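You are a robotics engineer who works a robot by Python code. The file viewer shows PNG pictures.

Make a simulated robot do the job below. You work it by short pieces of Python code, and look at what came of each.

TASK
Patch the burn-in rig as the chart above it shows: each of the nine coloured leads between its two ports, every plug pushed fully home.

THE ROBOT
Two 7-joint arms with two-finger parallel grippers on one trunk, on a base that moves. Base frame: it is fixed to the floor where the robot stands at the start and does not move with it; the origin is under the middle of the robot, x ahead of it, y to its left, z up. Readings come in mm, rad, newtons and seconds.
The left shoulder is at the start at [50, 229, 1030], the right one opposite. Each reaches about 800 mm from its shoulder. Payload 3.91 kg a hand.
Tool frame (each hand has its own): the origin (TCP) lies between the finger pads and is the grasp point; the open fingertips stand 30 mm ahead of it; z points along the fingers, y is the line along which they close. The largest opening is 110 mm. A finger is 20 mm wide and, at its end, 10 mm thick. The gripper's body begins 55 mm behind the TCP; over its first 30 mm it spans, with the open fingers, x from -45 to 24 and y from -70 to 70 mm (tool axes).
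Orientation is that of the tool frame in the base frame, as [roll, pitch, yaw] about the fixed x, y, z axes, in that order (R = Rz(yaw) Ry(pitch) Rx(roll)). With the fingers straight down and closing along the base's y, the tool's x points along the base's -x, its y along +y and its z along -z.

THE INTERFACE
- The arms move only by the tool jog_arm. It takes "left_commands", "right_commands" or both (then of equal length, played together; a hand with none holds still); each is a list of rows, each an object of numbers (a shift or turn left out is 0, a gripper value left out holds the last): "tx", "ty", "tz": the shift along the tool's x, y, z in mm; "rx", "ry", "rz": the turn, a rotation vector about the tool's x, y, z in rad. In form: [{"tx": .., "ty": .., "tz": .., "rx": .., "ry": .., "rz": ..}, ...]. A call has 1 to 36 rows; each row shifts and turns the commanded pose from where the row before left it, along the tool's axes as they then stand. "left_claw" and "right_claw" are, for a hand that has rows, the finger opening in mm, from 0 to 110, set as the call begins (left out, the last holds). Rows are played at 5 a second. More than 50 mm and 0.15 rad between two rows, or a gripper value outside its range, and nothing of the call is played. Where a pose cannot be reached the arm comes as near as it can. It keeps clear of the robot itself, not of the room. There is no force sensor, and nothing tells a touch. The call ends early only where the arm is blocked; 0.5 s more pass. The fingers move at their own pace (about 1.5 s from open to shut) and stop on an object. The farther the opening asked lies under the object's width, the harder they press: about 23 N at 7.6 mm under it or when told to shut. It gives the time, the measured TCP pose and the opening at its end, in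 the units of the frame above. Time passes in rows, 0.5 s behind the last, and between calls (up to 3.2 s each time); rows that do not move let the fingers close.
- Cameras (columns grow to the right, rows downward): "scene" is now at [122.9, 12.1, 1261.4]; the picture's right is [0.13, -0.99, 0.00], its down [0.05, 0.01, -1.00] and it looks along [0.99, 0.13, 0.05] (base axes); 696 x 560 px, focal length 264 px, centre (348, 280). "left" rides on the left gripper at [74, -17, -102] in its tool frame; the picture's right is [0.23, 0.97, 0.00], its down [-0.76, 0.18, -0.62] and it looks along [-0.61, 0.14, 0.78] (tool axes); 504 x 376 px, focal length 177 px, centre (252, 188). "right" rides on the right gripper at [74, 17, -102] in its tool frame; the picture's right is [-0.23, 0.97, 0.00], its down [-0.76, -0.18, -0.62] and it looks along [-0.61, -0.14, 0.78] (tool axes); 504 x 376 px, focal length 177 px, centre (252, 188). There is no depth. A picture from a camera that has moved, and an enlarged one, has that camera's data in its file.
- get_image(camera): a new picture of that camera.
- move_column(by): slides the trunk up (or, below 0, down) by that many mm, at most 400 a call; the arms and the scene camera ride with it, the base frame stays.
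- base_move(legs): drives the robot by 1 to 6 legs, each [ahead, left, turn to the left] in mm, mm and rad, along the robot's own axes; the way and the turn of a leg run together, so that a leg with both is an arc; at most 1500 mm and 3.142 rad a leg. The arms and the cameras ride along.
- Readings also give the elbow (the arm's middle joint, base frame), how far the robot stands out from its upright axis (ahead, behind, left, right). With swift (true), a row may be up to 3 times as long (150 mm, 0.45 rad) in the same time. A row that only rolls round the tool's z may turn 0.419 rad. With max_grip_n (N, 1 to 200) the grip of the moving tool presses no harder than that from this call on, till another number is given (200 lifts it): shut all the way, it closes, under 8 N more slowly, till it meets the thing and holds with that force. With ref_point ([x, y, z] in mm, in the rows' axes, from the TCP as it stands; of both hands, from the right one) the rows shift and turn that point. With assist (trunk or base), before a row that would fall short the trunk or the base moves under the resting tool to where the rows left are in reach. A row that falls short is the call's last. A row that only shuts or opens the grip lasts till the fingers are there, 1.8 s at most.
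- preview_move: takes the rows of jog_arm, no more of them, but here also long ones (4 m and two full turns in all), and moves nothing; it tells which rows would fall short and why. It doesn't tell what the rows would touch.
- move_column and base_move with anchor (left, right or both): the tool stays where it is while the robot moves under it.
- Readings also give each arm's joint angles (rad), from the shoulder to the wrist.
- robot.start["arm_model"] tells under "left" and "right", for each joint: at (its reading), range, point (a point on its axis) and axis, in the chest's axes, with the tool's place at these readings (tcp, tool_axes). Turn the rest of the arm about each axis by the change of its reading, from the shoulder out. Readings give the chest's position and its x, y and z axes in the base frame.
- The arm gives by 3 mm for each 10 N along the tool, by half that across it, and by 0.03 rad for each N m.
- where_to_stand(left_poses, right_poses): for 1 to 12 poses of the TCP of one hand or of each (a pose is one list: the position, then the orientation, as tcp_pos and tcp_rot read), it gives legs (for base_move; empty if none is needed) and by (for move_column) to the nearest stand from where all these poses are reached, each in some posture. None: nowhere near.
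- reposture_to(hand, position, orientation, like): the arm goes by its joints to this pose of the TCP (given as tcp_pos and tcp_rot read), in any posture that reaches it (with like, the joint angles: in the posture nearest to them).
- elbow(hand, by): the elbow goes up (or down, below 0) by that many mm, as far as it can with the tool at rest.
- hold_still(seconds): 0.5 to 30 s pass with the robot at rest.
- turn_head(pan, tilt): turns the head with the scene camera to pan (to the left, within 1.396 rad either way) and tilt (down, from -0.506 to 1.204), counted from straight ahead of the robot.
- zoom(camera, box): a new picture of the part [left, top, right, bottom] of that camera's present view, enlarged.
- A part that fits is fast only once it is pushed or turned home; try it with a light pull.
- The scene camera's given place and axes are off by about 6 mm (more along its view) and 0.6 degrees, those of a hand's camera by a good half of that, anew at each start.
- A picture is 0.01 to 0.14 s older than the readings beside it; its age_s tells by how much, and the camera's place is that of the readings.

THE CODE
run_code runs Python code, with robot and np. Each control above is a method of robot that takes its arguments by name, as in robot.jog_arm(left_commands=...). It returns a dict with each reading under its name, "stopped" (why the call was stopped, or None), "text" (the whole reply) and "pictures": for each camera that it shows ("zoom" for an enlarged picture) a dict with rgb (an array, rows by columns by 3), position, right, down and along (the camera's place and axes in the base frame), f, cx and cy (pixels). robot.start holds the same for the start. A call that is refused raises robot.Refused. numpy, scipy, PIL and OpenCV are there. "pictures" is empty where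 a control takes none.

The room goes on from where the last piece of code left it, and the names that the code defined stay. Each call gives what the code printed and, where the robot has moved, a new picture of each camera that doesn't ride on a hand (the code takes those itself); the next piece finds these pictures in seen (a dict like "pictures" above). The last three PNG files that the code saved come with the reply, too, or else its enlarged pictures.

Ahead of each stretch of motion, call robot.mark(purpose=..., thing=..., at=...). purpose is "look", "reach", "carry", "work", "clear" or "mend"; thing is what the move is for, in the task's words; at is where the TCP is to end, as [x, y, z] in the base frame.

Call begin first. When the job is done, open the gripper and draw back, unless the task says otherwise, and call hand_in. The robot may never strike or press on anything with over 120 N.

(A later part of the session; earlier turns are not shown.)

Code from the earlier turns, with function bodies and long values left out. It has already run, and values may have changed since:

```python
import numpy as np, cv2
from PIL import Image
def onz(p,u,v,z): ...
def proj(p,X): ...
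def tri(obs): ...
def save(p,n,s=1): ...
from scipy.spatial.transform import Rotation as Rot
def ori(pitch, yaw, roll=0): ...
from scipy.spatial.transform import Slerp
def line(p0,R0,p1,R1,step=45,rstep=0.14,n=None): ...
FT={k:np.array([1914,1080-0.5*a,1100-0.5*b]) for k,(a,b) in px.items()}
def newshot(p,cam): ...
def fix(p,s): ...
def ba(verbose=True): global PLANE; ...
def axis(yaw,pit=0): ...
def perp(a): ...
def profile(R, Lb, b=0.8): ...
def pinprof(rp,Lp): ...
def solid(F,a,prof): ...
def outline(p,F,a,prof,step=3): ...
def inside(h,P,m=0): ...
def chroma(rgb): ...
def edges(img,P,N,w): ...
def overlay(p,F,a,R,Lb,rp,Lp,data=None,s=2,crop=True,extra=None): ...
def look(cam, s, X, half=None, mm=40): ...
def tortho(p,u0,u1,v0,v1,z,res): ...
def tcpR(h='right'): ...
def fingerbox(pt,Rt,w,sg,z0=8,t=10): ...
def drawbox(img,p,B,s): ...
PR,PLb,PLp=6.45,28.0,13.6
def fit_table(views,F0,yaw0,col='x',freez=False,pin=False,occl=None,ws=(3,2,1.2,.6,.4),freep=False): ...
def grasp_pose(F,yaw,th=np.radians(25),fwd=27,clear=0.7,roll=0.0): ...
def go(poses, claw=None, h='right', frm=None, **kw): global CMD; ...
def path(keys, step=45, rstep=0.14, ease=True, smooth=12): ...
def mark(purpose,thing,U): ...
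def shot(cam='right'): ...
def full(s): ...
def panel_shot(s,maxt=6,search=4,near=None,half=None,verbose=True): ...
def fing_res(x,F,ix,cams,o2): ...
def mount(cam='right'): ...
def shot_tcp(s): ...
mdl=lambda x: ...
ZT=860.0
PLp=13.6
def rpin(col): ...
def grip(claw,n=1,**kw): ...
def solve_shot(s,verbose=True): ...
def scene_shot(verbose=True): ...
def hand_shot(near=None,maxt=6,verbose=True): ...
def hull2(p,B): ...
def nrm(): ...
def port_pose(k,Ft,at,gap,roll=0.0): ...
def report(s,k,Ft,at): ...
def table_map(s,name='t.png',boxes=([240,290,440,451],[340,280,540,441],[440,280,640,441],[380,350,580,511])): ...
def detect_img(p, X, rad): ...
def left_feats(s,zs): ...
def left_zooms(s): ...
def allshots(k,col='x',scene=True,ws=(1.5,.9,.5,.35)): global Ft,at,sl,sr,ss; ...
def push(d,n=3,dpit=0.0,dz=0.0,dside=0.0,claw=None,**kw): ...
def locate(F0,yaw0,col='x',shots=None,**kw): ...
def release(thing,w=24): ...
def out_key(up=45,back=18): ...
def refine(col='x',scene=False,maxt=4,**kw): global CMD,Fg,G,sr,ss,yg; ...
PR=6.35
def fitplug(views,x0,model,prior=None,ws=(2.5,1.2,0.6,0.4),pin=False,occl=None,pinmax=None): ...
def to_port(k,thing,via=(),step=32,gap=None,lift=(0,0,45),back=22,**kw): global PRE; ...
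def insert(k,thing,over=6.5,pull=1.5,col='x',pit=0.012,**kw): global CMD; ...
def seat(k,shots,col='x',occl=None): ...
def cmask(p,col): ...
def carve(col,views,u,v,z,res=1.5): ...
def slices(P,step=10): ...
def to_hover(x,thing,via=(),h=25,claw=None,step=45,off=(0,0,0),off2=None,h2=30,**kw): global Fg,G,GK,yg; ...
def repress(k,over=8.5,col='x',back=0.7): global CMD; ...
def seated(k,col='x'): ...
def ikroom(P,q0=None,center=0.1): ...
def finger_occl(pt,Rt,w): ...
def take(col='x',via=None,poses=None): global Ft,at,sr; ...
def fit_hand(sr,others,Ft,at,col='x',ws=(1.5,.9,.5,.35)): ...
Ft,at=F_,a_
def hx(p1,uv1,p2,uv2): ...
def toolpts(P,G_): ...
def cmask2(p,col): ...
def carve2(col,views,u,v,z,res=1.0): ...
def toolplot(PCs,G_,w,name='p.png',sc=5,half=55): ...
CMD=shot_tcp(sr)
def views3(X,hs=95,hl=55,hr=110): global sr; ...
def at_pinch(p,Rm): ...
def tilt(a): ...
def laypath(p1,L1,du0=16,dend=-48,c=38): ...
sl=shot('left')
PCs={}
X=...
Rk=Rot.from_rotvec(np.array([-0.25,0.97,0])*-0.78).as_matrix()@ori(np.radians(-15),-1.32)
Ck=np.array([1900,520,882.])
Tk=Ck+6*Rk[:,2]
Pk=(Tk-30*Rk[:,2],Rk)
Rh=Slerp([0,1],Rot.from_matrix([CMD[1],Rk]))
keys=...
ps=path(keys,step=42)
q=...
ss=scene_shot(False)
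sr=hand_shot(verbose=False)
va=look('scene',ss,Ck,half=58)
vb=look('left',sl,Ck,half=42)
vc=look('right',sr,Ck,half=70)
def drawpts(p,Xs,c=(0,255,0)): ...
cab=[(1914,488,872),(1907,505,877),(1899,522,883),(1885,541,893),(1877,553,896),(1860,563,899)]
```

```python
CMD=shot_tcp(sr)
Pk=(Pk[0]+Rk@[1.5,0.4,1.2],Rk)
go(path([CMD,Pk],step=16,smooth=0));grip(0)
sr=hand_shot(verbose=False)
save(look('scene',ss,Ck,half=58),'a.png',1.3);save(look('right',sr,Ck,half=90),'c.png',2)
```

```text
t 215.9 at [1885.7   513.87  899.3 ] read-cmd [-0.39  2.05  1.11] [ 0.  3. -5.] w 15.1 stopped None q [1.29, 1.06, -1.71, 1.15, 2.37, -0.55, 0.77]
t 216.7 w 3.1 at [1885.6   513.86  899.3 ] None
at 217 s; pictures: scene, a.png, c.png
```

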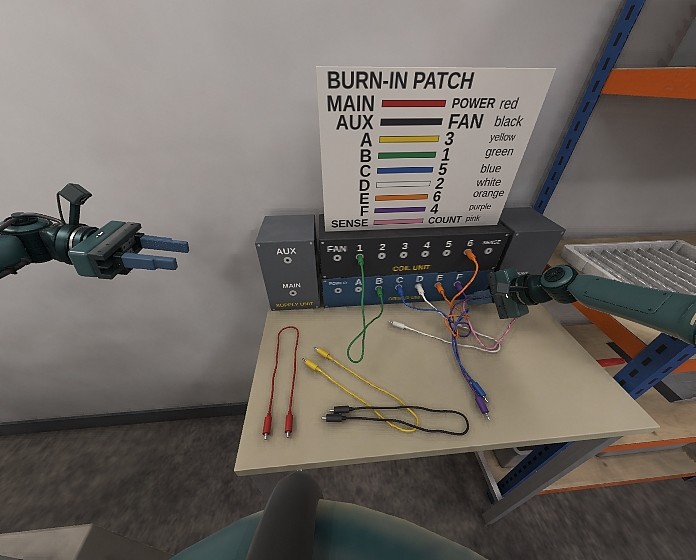

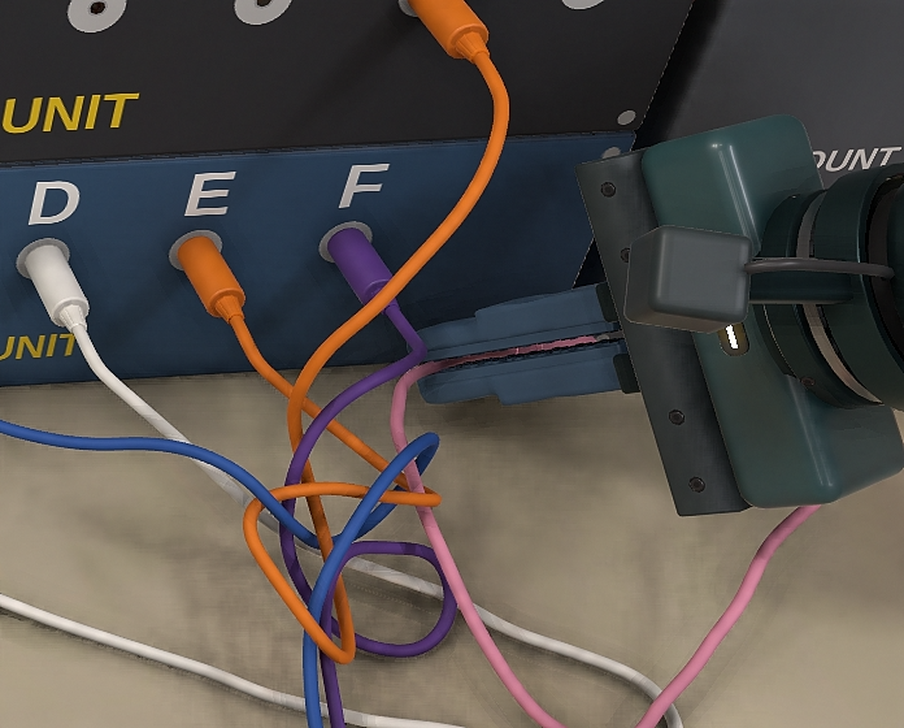

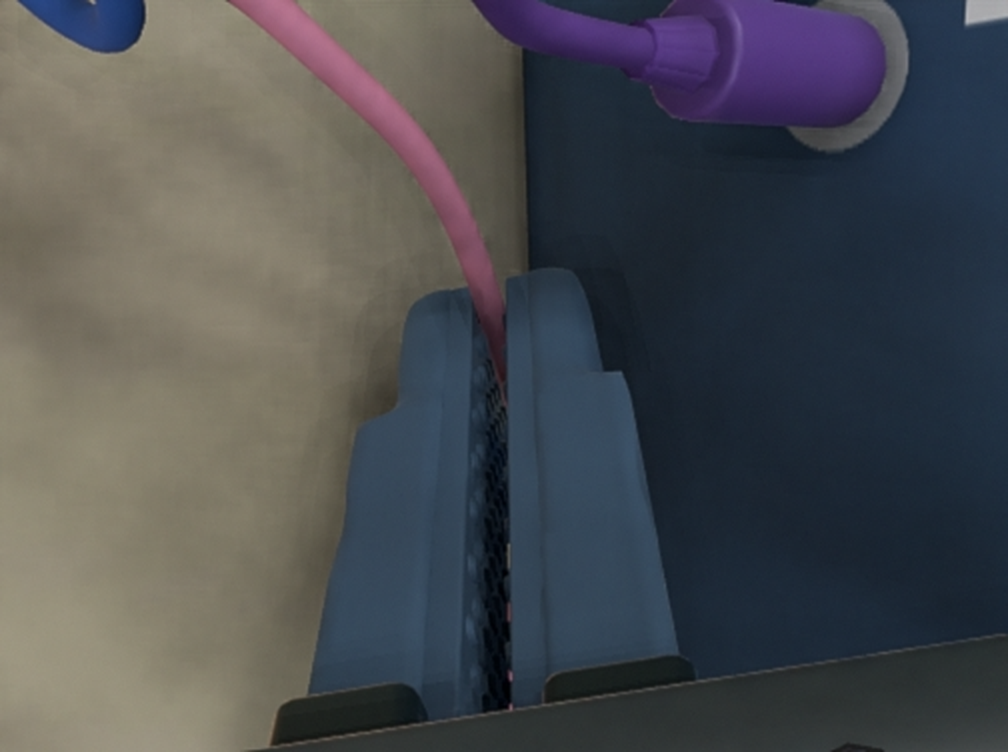

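```python
Rd=ori(np.radians(6),-0.8);Pd=(np.array([1820,506,864.5])-30*Rd[:,2],Rd)
mark('carry','pink lead, loose plug away from the panel',Pd[0])
Rh=Slerp([0,1],Rot.from_matrix([Rk,Rd]))
def tipP(p,Rm): return (np.array(p,float)-30*Rm[:,2],Rm)
keys=[CMD,tipP([1872,515,884],Rh(0.15).as_matrix()),tipP([1838,509,880],Rh(0.65).as_matrix()),tipP([1822,506,871],Rh(0.95).as_matrix()),Pd]
ps=path(keys,step=14,rstep=0.12,smooth=6);print(len(ps))
go(ps)
grip(24)
ss=scene_shot(False);sr=hand_shot(verbose=False);print(len(sr['obs']),shot_tcp(sr)[0]-CMD[0])
X=np.array([1855,475,866.])
save(look('scene',ss,X,half=58),'a.png',1.3);save(look('right',sr,X,half=90),'c.png',2);save(look('left',sl,X,half=42),'b.png',2)
```

```text
10
t 219.1 at [1817.75  507.94  895.4 ] read-cmd [-0.07 -0.31  1.06] [ 1.  3. -6.] w 3.1 stopped None q [1.69, 0.91, -2.15, 1.3, 1.68, -1.08, 1.17]
t 219.9 w 24.2 at [1817.75  507.94  895.3 ] None
1 [-0.13  0.21  0.76]
at 220 s; pictures: scene, a.png, c.png, b.png
```

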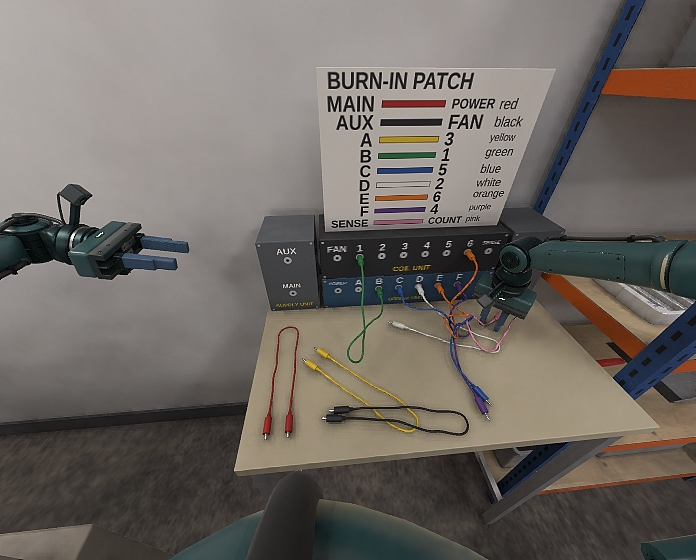

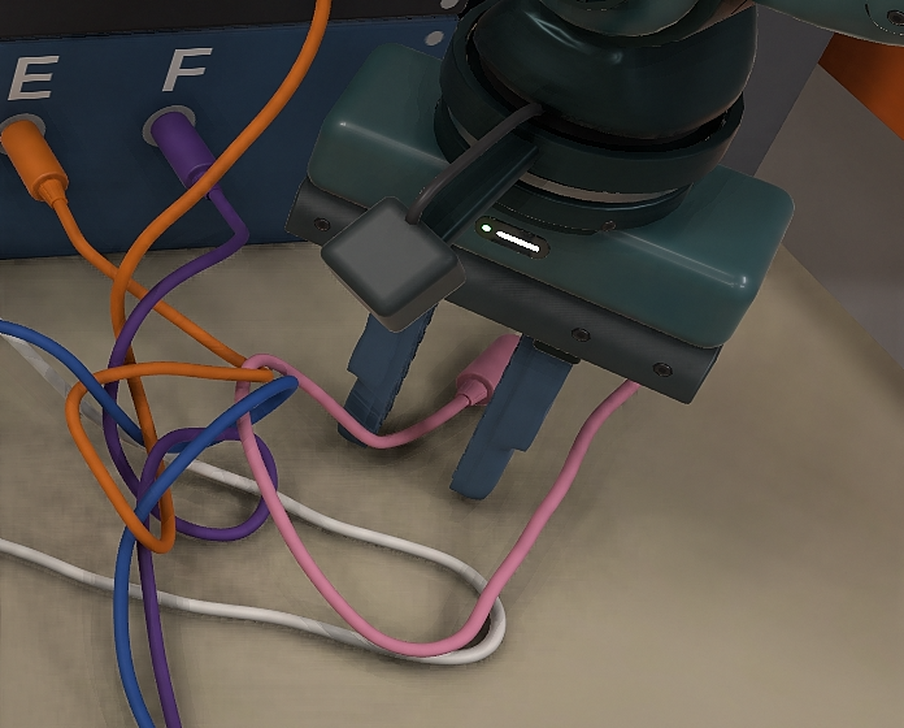

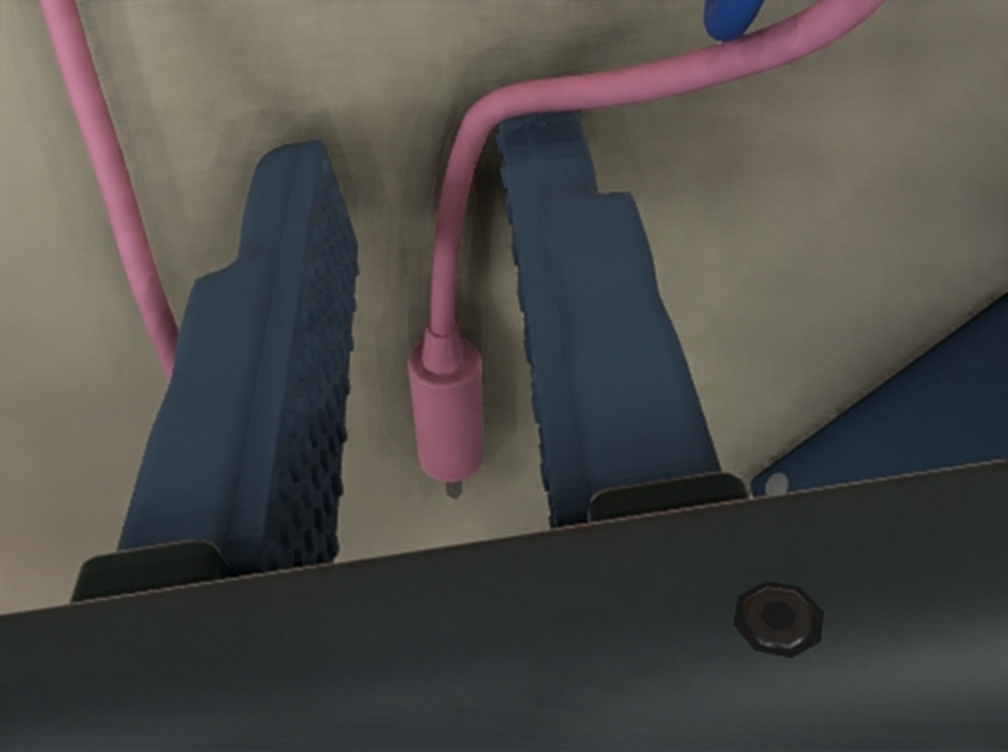

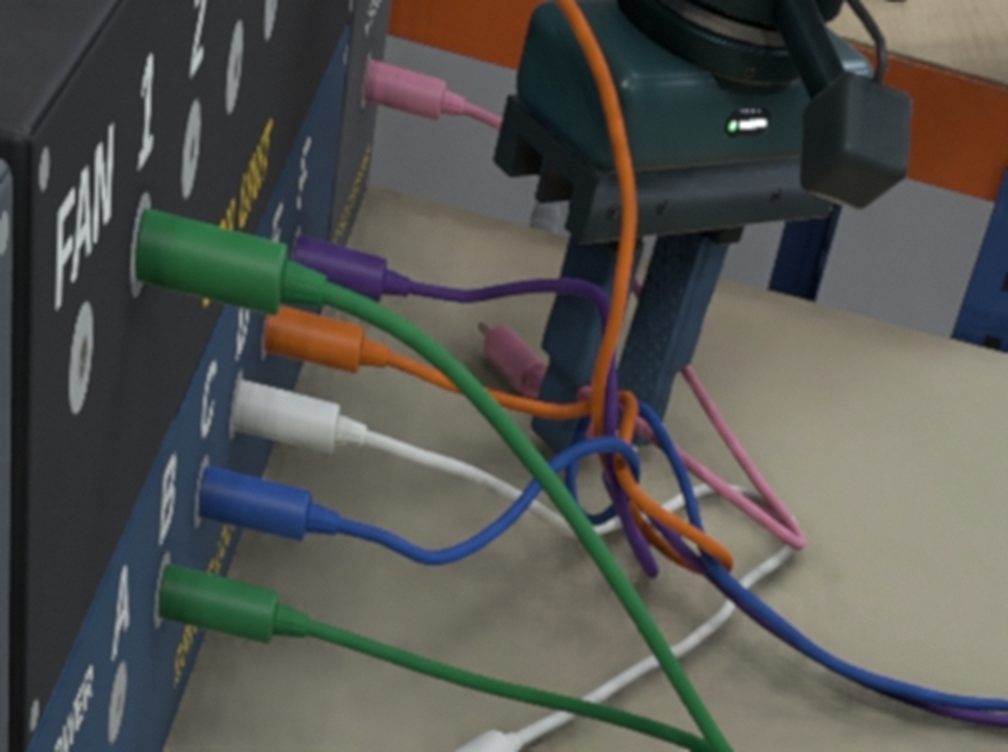

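```python
pt,Rt=shot_tcp(sr);CMD=(pt,Rt)
x=locate([1866,460],-0.8,'x',shots=[sr,sl],pin=True,occl=finger_occl(pt,Rt,sr['w']))
Fg,yg,GK=x[:3].copy(),x[3],{};G=grasp_pose(Fg,yg);print(G[0],ikroom(G))
```

```text
plug [1871.3, 457.607, 866.356, -0.78, 0.0] q 0.37
[1852.11  476.6   892.12] (array([ 1.48,  0.96, -1.88,  1.34,  1.15, -1.06,  1.36]), 0.0, 0.69, array([1529.,  448., 1175.]), array([1795.,  533., 1064.]))
at 220 s; pictures: o.png
```

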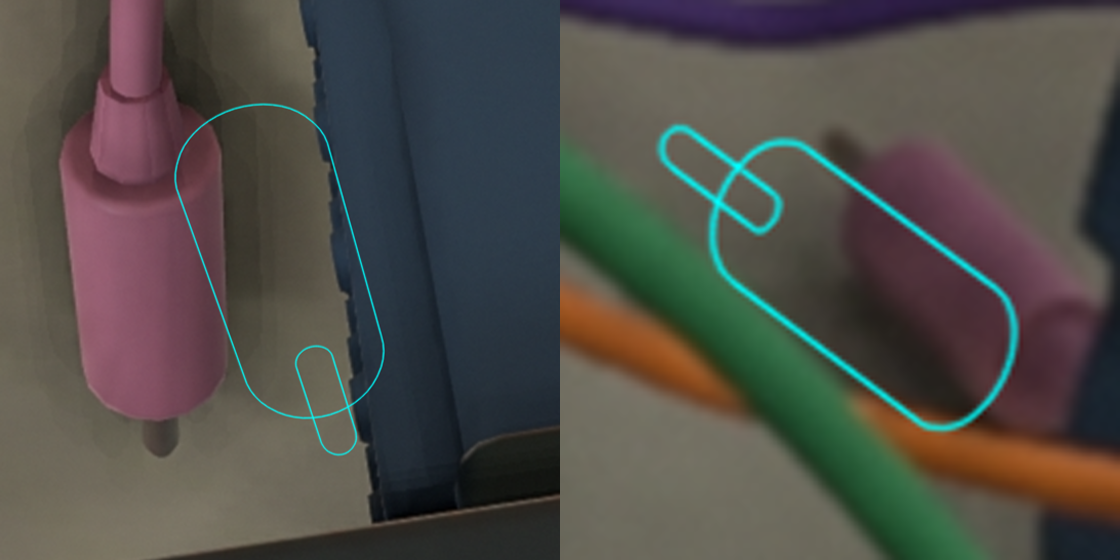

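```python
vc=look('right',sr,np.array([1855,475,866.]),half=90)
a=onz(vc,450/2,457/2,ZT+PR);b=onz(vc,446/2,372/2,ZT+PR);print(a,b,np.linalg.norm(a-b))
x=locate(a[:2],np.arctan2(*(a-b)[1::-1]),'x',shots=[sr,sl],pin=True,occl=finger_occl(pt,Rt,sr['w']))
```

```text
[1858.78  450.3   866.35] [1845.06  471.23  866.35] 25.02876059331535
plug [1858.874, 450.334, 866.304, -0.995, 0.001] q 0.85
at 220 s; pictures: o.png
```

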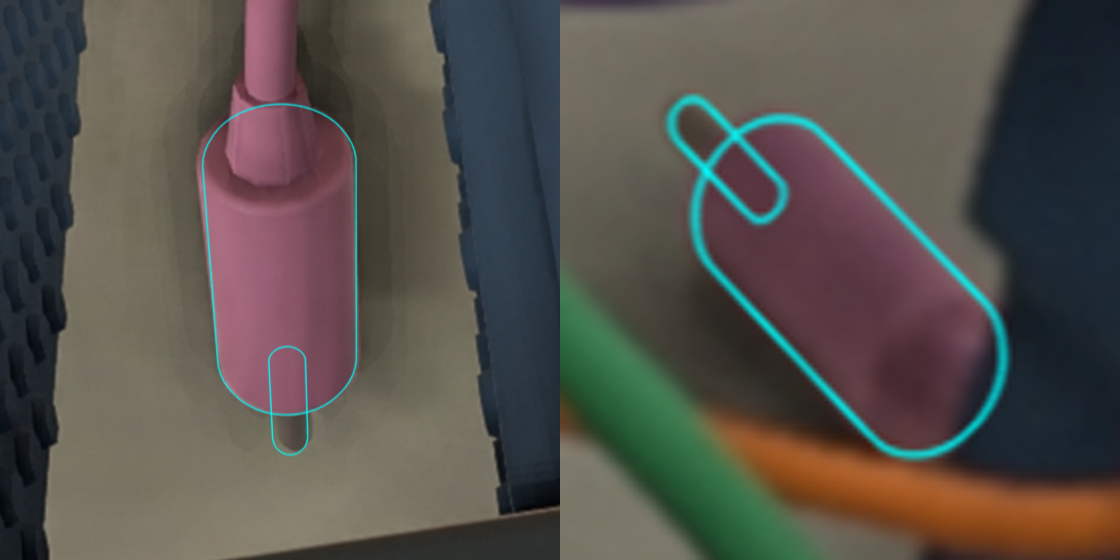

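```python
Fg,yg,GK=x[:3].copy(),x[3],{};G=grasp_pose(Fg,yg);mark('reach','pink lead, loose plug',G[0])
H=(G[0]-axis(yg)*8+[0,0,4],G[1])
go(path([CMD,H],step=14,smooth=0))
x=refine('x');print(G[0]-CMD[0])
```

```text
t 221.2 at [1839.79  481.82  897.3 ] read-cmd [-0.03  2.13  1.23] [-1. -1.  6.] w 24.2 stopped None q [1.68, 0.89, -2.17, 1.37, 1.26, -1.06, 1.64]
tcp-cmd [-0.75  1.16  0.92] feat 3
plug [1859.088, 450.693, 866.349, -0.994, -0.0] q 0.93
[ 5.3  -7.52 -4.87]
at 221 s; pictures: scene, o.png
```

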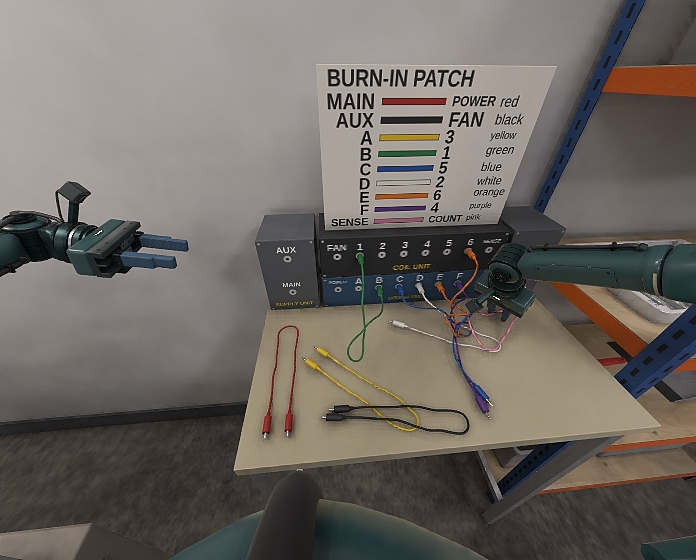

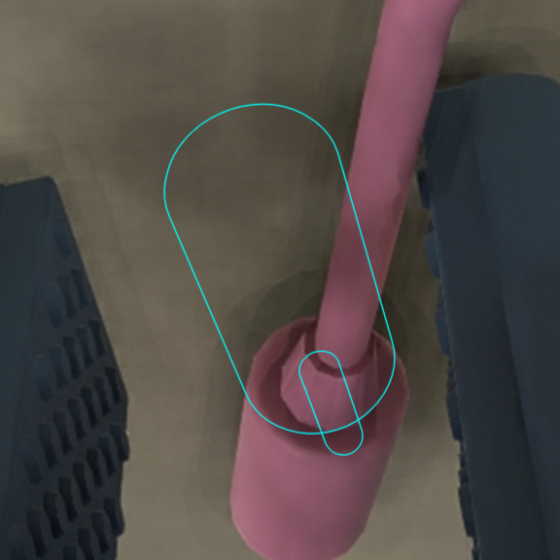

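```python
ss=scene_shot(False);X=np.array([1868,440,866.])
vc=look('right',sr,X,half=90);va=look('scene',ss,X,half=58);vb=look('left',sl,X,half=42)
save(va,'a.png',1.3);save(vc,'c.png',2);save(vb,'b.png',2)
```

```text
at 221 s; pictures: a.png, c.png, b.png
```

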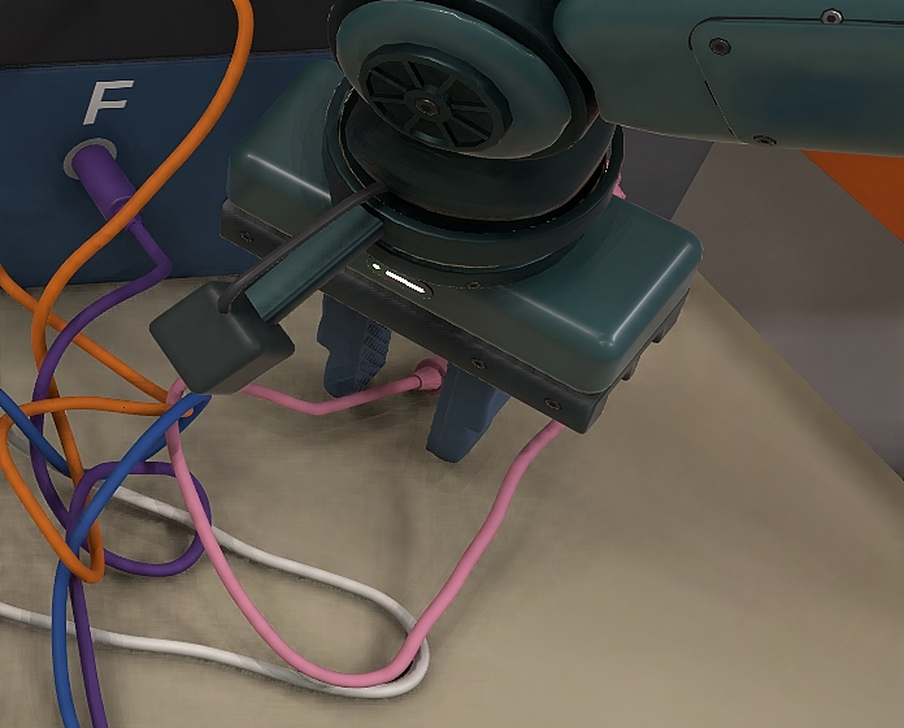

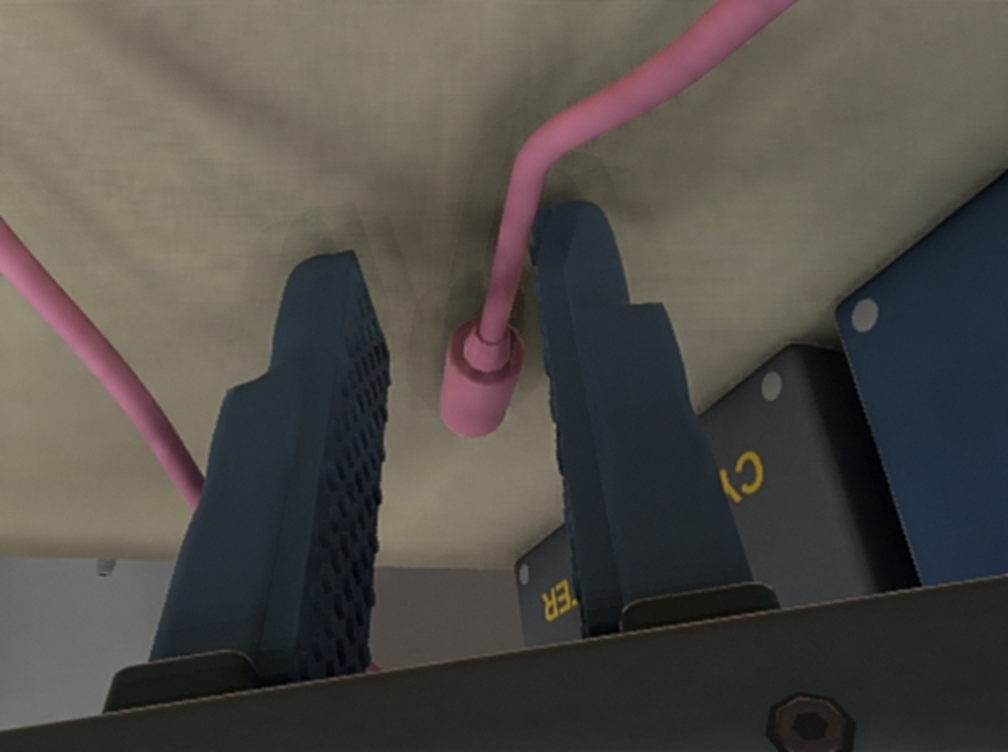

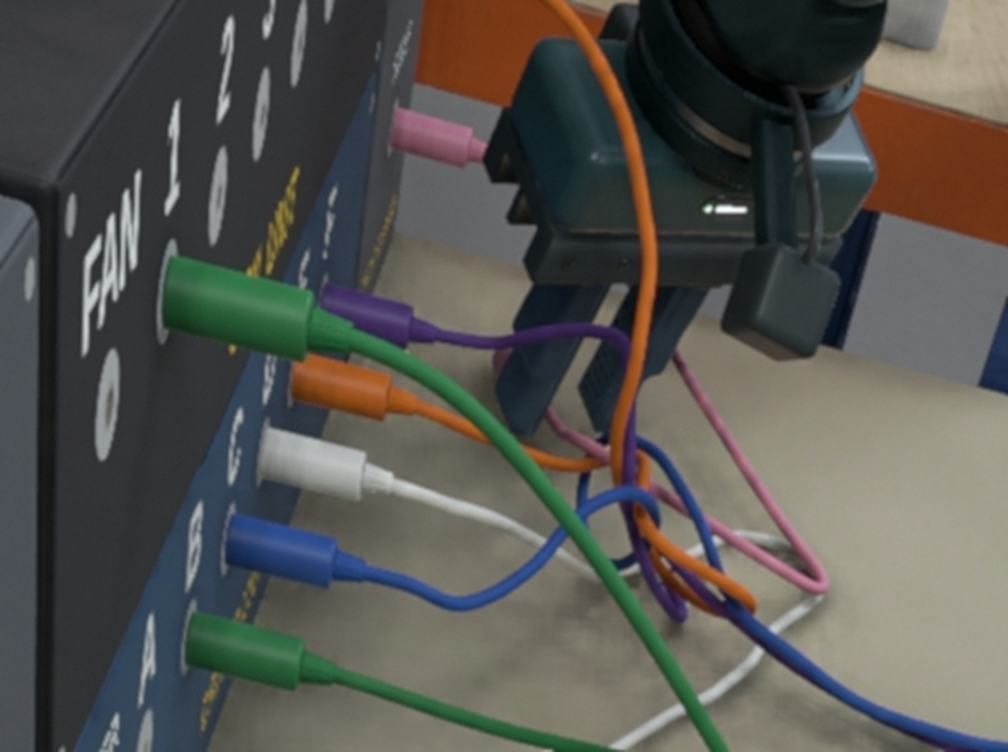

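```python
pt,Rt=shot_tcp(sr)
a=onz(vc,473/2,402/2,ZT+PR);b=onz(vc,486/2,352/2,ZT+PR);print(a,b,np.linalg.norm(a-b))
x=locate(a[:2],np.arctan2(*(a-b)[1::-1]),'x',shots=[sr],pin=False,occl=finger_occl(pt,Rt,sr['w']),freep=True)
P=carve2('pink',[va,vc],(1800,1880),(440,590),(861,925),1.0);P=P[:,[1,0,2]];slices(P,10)
```

```text
[1865.89  430.07  866.35] [1861.03  447.85  866.35] 18.431462151530468
plug [1866.816, 426.16, 866.355, -1.369, 0.141] q 0.94
540 [(1830, 901)]
530 [(1838, 890)]
520 [(1844, 881)]
510 [(1848, 874)]
500 [(1847, 872)]
490 [(1836, 892), (1846, 875)]
480 [(1846, 879)]
470 [(1800, 892), (1849, 880)]
460 [(1806, 893), (1854, 876)]
450 [(1810, 895), (1862, 867)]
at 221 s; pictures: o.png
```

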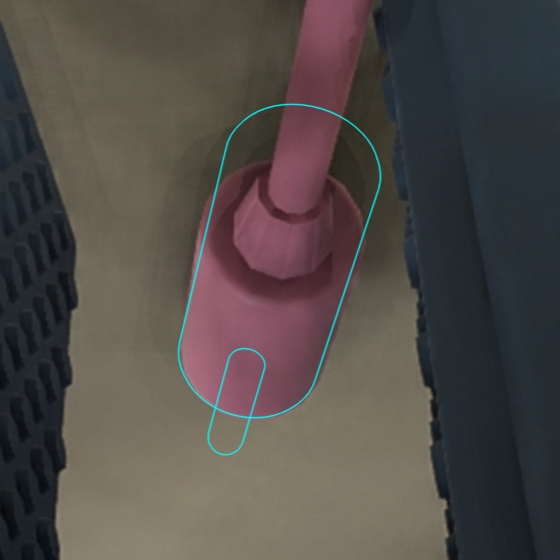

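```python
rr=tri([(va,434/1.3,372/1.3),(vc,486/2,352/2)]);re_=tri([(va,418/1.3,380/1.3),(vc,492/2,337/2)]);print(rr,re_)
```

```text
(array([1858.41,  454.11,  871.35]), [array([-0.1,  2.3]), array([2. , 2.5])]) (array([1855.24,  462.06,  872.79]), [array([0.1, 0.1]), array([0.2, 0.2])])
at 221 s; pictures: none, as the robot has not moved
```

```python
def fit_free(F0,yaw0,pit0,shots,col='x',occl=None,ws=(2,1.2,.6,.4),pin=False,sz=0.3):
    F0=np.array(F0,float);views=[look(s['cam'],s,F0-axis(yaw0)*10,half=58 if s['cam']=='scene' else 42) for s in shots]
    mdl=lambda x:(x[:3],axis(x[3],x[4]),PR,PLb,rpin(col),PLp)
    low=lambda x:min(x[2],x[2]-PLb*np.sin(x[4]))-PR*np.cos(x[4])-ZT
    pr=lambda x:np.array([low(x)/sz,(x[4]-pit0)/0.15])
    x,data,q=fitplug(views,[*F0,yaw0,pit0],mdl,prior=pr,pin=pin,occl=occl,ws=ws)
    print('plug',x.round(3).tolist(),'q',round(q,2));Image.fromarray(np.hstack([overlay(p,*mdl(x)) for p in views])).save('o.png');return x
x=fit_free([1868,428.5,866.3],-1.2,-0.18,[sr],occl=finger_occl(pt,Rt,sr['w']))
Image.open('o.png').save('o1.png')
CMD=(pt,Rt);Fg,yg=x[:3].copy(),x[3];GK=dict(th=np.radians(20),fwd=25.5);G=grasp_pose(Fg,yg,**GK)
H=(G[0]-axis(yg)*4+[0,0,2.5],G[1]);print(H[0],[(H[0]+H[1]@np.array(c,float)).round().tolist() for c in([-24,54,-57],[-24,-54,-57],[-45,25,-90])])
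go(path([CMD,H],step=10,smooth=0))
sr=hand_shot(verbose=False);pt,Rt=shot_tcp(sr);CMD=(pt,Rt)
x=fit_free(x[:3],x[3],x[4],[sr],occl=finger_occl(pt,Rt,sr['w']))
save(look('right',sr,x[:3],half=90),'c.png',1.5)
```

```text
plug [1866.257, 428.359, 866.611, -1.263, -0.132] q 1.0
[1857.33  456.48  895.07] [[1910.0, 470.0, 957.0], [1807.0, 437.0, 957.0], [1885.0, 453.0, 995.0]]
t 223.2 at [1857.42  455.81  895.2 ] read-cmd [ 0.08 -0.67  0.13] [-2.  7. -2.] w 24.2 stopped None q [1.59, 0.8, -2.08, 1.06, 1.46, -1.15, 1.63]
plug [1867.936, 429.664, 866.181, -1.302, -0.218] q 1.0
at 223 s; pictures: scene, o1.png, o.png, c.png
```

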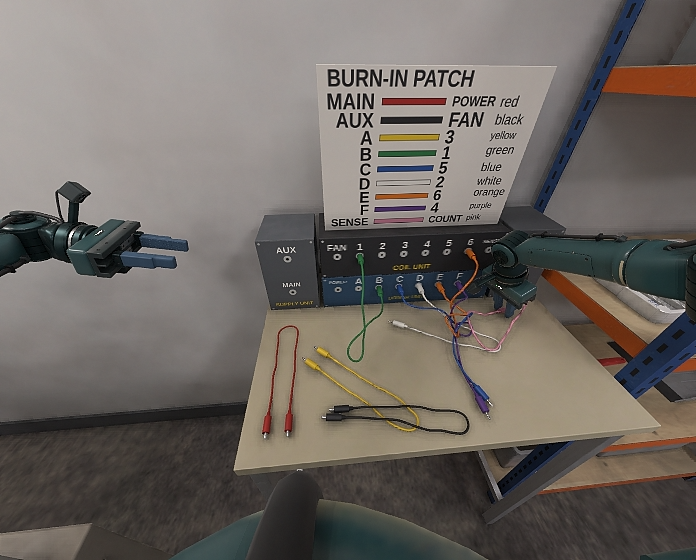

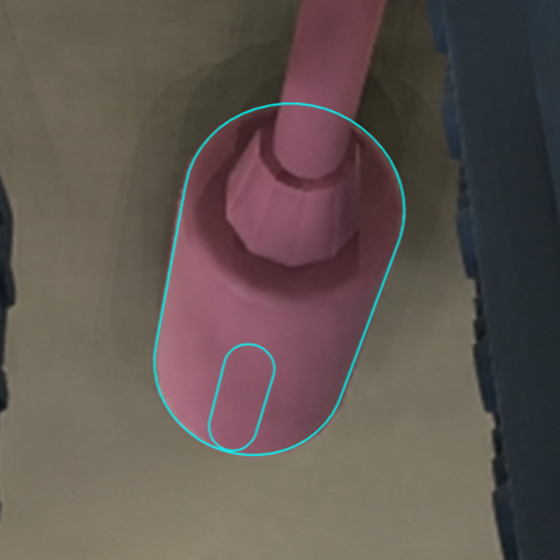

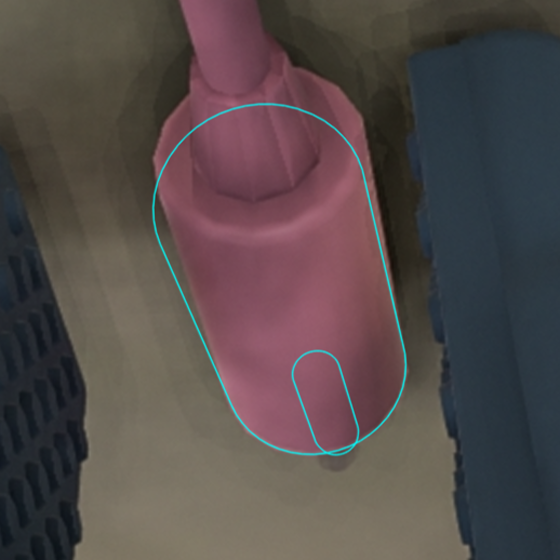

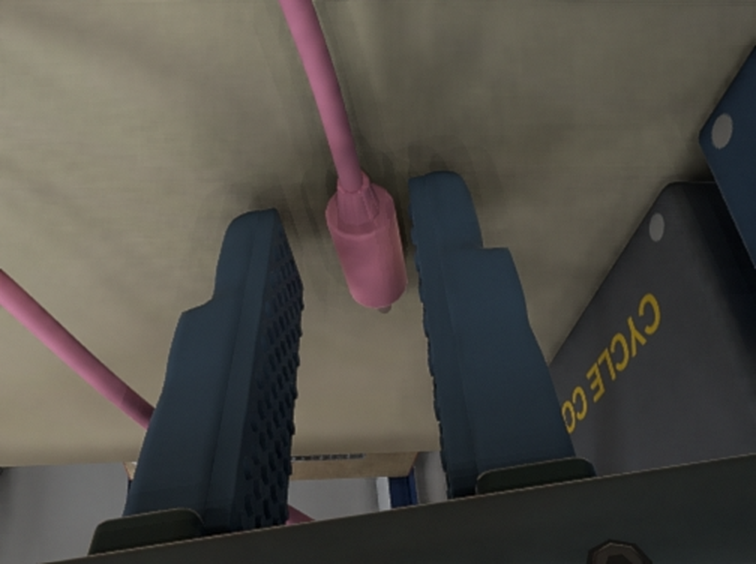

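```python
x=fit_free([1868,429.5,866.3],-1.27,-0.08,[sr],occl=finger_occl(pt,Rt,sr['w']),pin=True)
Image.open('o.png').save('o1.png')
Fg,yg=x[:3].copy(),x[3];GK=dict(th=np.radians(21),fwd=25.5);G=grasp_pose(Fg,yg,**GK);print(G[0]-CMD[0])
assert np.linalg.norm(G[0]-CMD[0])<10
def take(col='x',via=None,poses=None,pit=0.0):
    global sr,Ft,at
    keys=[CMD]+([(G[0]+[0,0,via],G[1])] if via else [])+[G]
    go(poses if poses is not None else (line(*CMD,*keys[1],n=1)+line(*keys[1],*G,n=2)) if via else path(keys,step=16,smooth=0));grip(0)
    sr=hand_shot(maxt=3,verbose=False);pt,Rt=shot_tcp(sr);Ft=Rt.T@(Fg-pt);Ft[1]=0;at=Rt.T@axis(yg,pit);at[1]=0;at/=np.linalg.norm(at);F0=Ft.copy()
    Ft,at,q,ims,n=fit_hand(sr,[],Ft,at,col);print('tcp-G',pt-G[0],'expected',F0,'in hand',Ft,at.round(3).tolist(),'q',round(q,2),n)
    Image.fromarray(np.hstack(ims)).save('o2.png')
take('x',pit=x[4])
```

```text
plug [1867.726, 429.999, 866.663, -1.325, -0.098] q 0.97
[ 3.38 -0.33 -1.22]
t 223.9 at [1862.24  455.62  893.2 ] read-cmd [0.72 0.89 0.6 ] [ 5. -3. -7.] w 24.2 stopped None q [1.58, 0.77, -2.08, 1.03, 1.46, -1.16, 1.69]
t 224.7 w 11.7 at [1862.24  455.52  893.2 ] None
tcp-G [-0.47  0.16 -0.26] expected [-14.96   0.    33.16] in hand [-14.82   0.04  32.89] [-0.902, -0.0, 0.431] q 1.0 [(0, 0, 58)]
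at 225 s; pictures: scene, o.png, o1.png, o2.png
```

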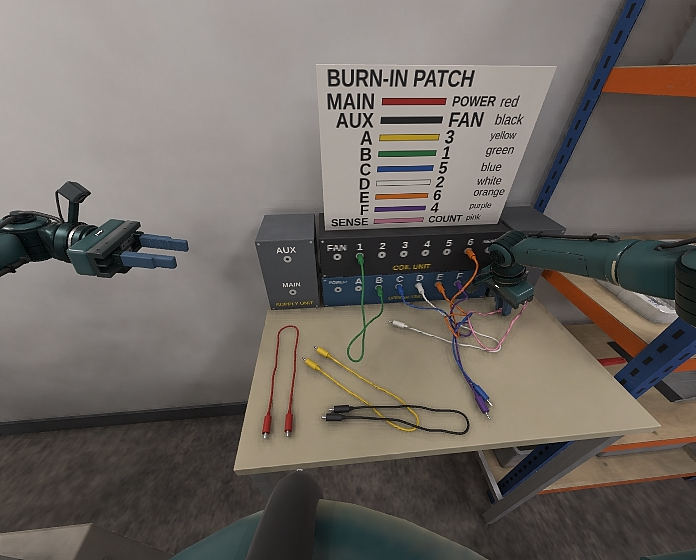

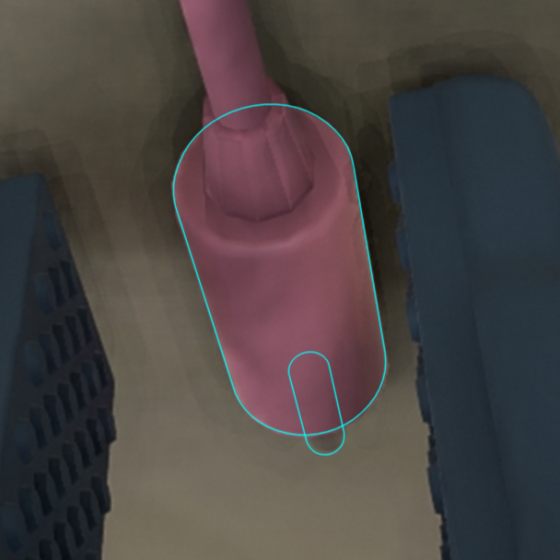

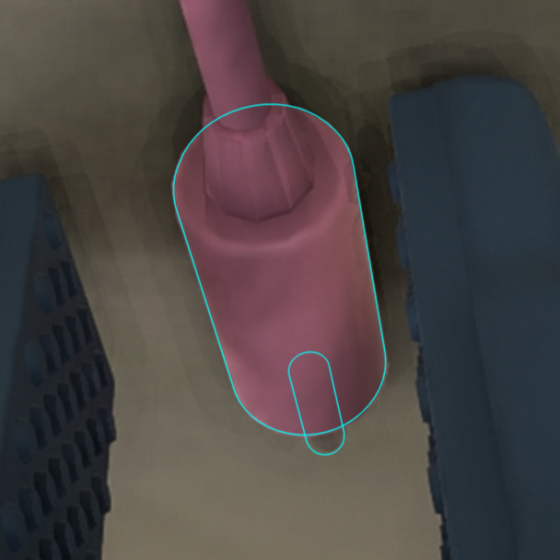

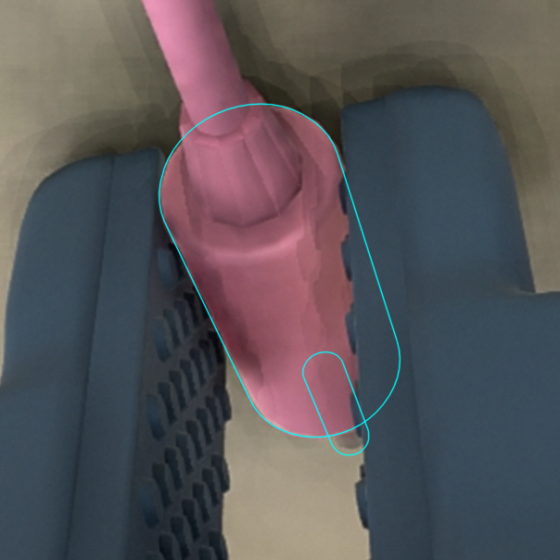

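```python
th=np.radians(25)
to_port('SENSE','pink lead, plug to SENSE',via=[(np.array([1840,462,925.]),ori(th,-0.9)),(np.array([1835,482,985.]),ori(th,-0.3))],lift=None,step=22,back=20)
allshots('SENSE')
save(look('left',sl,FT['SENSE']+[-40,20,-40],half=60),'b.png',2)
```

```text
t 227.5 at [1878.31  505.87 1044.1 ] read-cmd [0.84 0.73 1.09] [ 1.  2. -9.] w 11.7 stopped None q [1.89, 1.03, -2.0, 1.38, 1.6, -1.04, 0.38]
in hand [-15.67  -0.02  33.32] [-0.916, 0.004, 0.401] q 0.72 [(0, 0, 60), (1, 0, 19), (2, 0, 35), (2, 1, 20)] feat 12 6 tcp-cmd [-0.01 -0.43  0.97]
SENSE tip depth -4.06 side -0.72 up 1.42 | face gap 17.64 | yaw -0.003 pitch 0.034
at 227 s; pictures: scene, o.png, b.png
```

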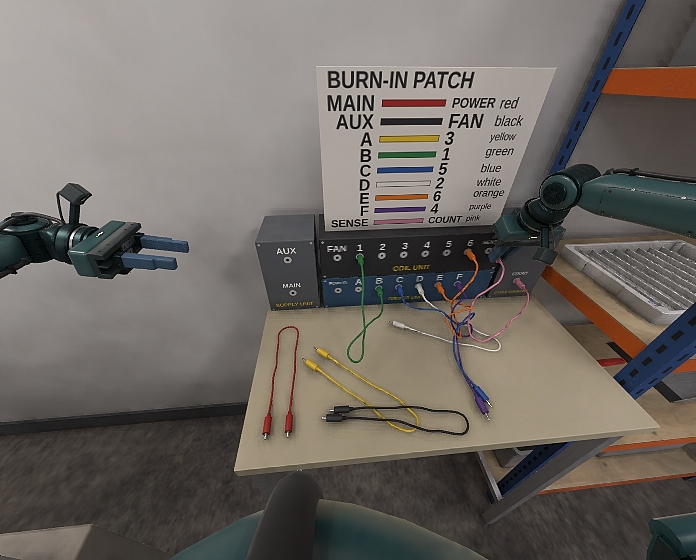

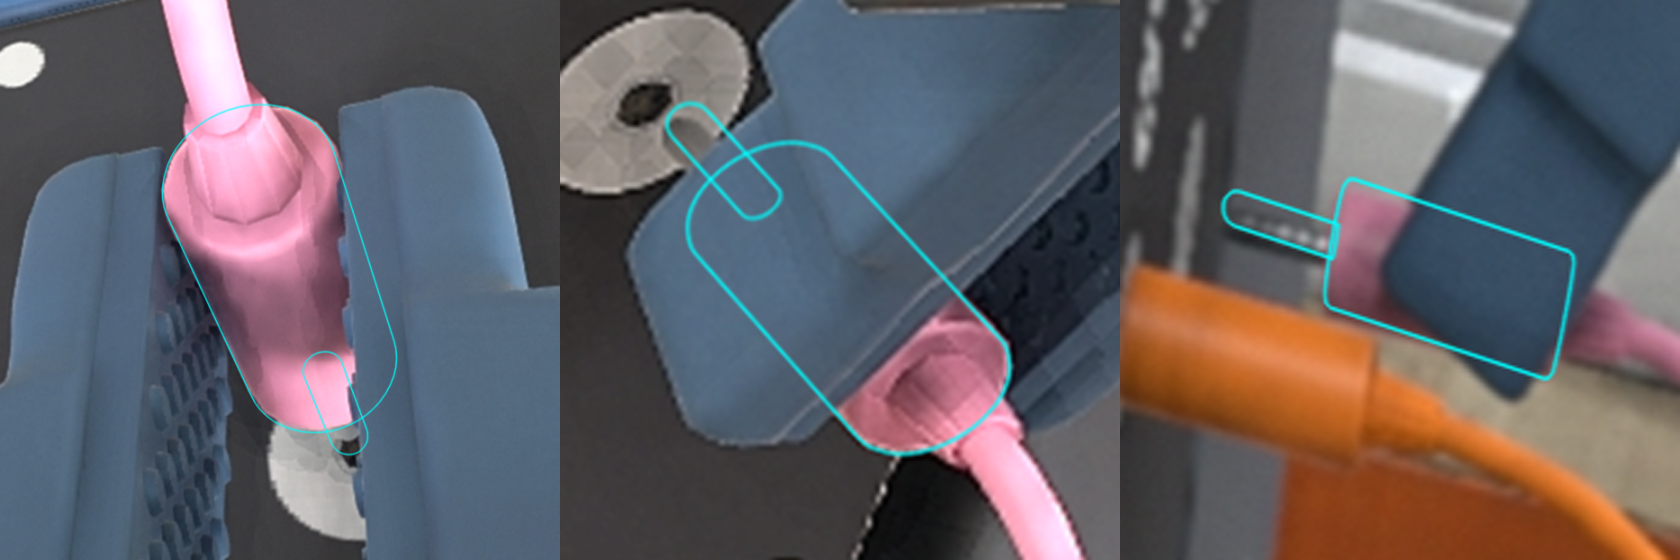

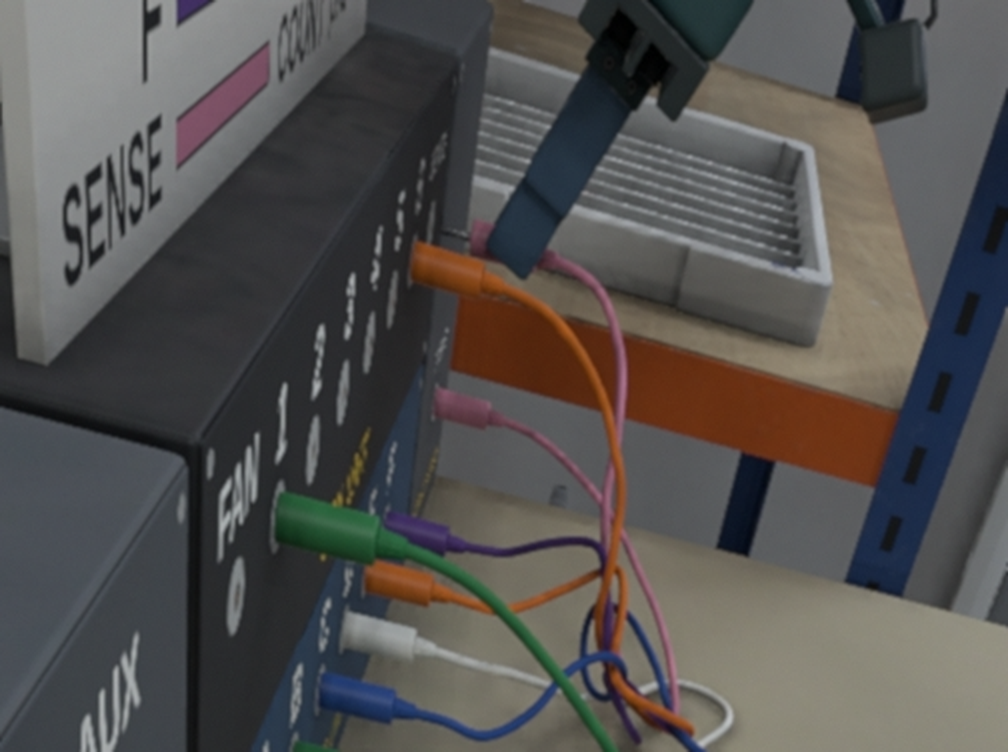

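```python
Ft0=np.array([-15.4,0,33.6]);at0=np.array([-0.905,0,0.425])
F2,a2,q,ims,n=fit_hand(sr,[ss,sl],Ft0,at0,'x',ws=(1.0,.6,.4,.3));print(F2,a2,q,n);report(sr,'SENSE',F2,a2);Image.fromarray(np.hstack(ims)).save('o.png')
```

```text
[-15.7   -0.01  33.35] [-0.92  0.    0.4 ] 0.7185185185185186 [(0, 0, 60), (1, 0, 18), (2, 0, 35), (2, 1, 21)]
SENSE tip depth -4.02 side -0.72 up 1.38 | face gap 17.61 | yaw -0.004 pitch 0.032
at 227 s; pictures: o.png
```

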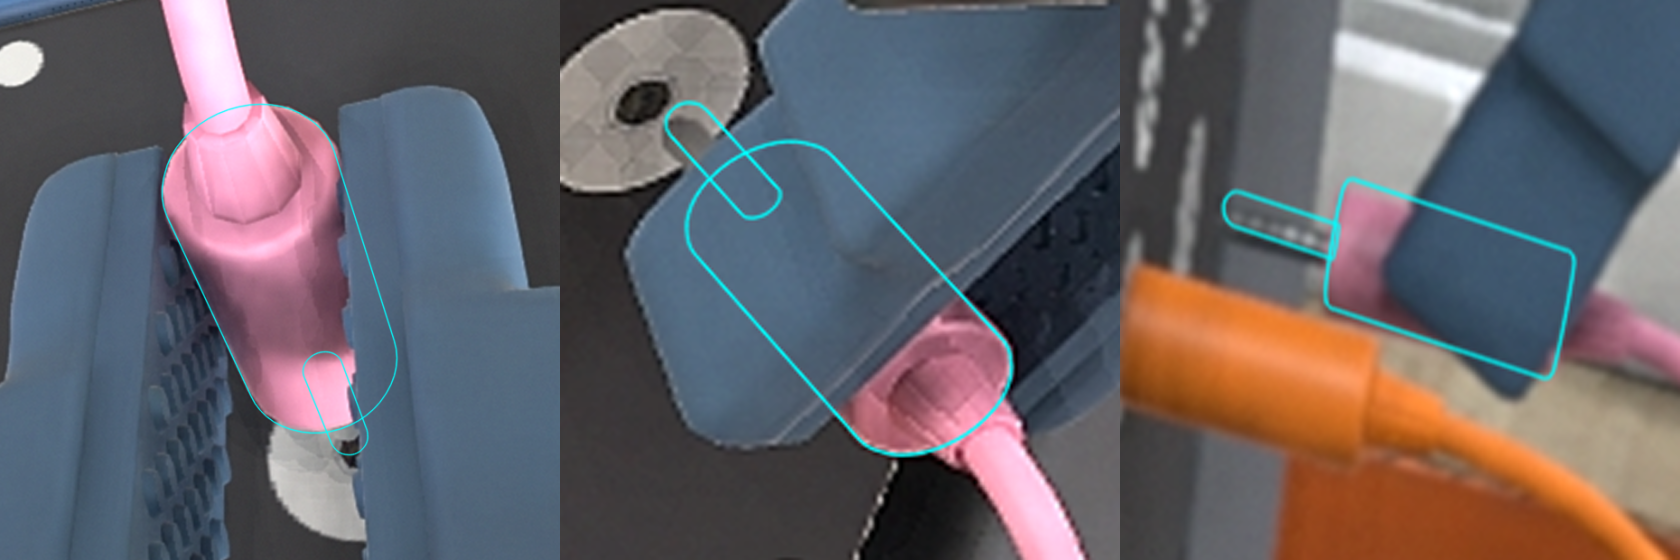

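```python
Ft=np.array([-15.46,0,33.9]);at=np.array([-np.cos(0.428),0,np.sin(0.428)]);report(sr,'SENSE',Ft,at)
insert('SENSE','pink lead, plug in SENSE',over=7)
Image.open('o.png').save('o1.png')
print(seated('SENSE'))
```

```text
SENSE tip depth -3.99 side -0.75 up 0.60 | face gap 17.58 | yaw -0.007 pitch 0.018
t 229.4 at [1895.76  505.71 1045.3 ] read-cmd [1.77 0.64 1.14] [ 2. -7.  1.] w 11.7 stopped None q [1.86, 0.97, -1.96, 1.28, 1.64, -1.05, 0.31]
in hand [-15.94  -0.    34.12] [-0.895, 0.0, 0.446] q 0.77 [(0, 0, 58), (1, 0, 16), (2, 0, 36)] feat 13 5 tcp-cmd [ 1.22 -0.19  0.07]
SENSE tip depth 14.08 side 0.09 up 0.01 | face gap -0.49 | yaw 0.005 pitch -0.025
SENSE [('right', -0.94, 0.004, 1.0, 59)]
[array([[[ 56,  57,  57],
        [ 57,  57,  58],
        [ 58,  57,  58],
        ...,
        [ 53,  53,  53],
        [ 53,  53,  52],
        [ 53,  53,  52]],

       [[ 57,  57,  57],
        [ 57,  57,  58],
        [ 57,  57,  58],
        ...,
        [ 53,  53,  52],
        [ 53,  53,  52],
        [ 54,  54,  53]],

       [[ 57,  57,  57],
        [ 57,  57,  58],
        [ 57,  57,  58],
        ...,
        [ 53,  53,  52],
        [ 53,  53,  53],
        [ 54,  54,  54]],

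       ...,

       [[ 64,  81, 100],
        [ 65,  82, 101],
        [ 66,  83, 101],
        ...,
        [ 64,  78,  94],
        [ 65,  79,  95],
        [ 65,  79,  95]],

       [[ 64,  81,  99],
        [ 65,  82, 100],
        [ 66,  83, 101],
        ...,
        [ 64,  78,  93],
        [ 64,  78,  94],
        [ 65,  79,  95]],

       [[ 64,  82, 100],
        [ 65,  82, 100],
        [ 65,  82, 100],
        ...,
        [ 63,  78,  93],
        [ 63,  78,  93],
        [ 65,  79,  95]]], shape=(560, 560, 3), dtype=uint8)]
at 229 s; pictures: scene, o.png, o1.png
```

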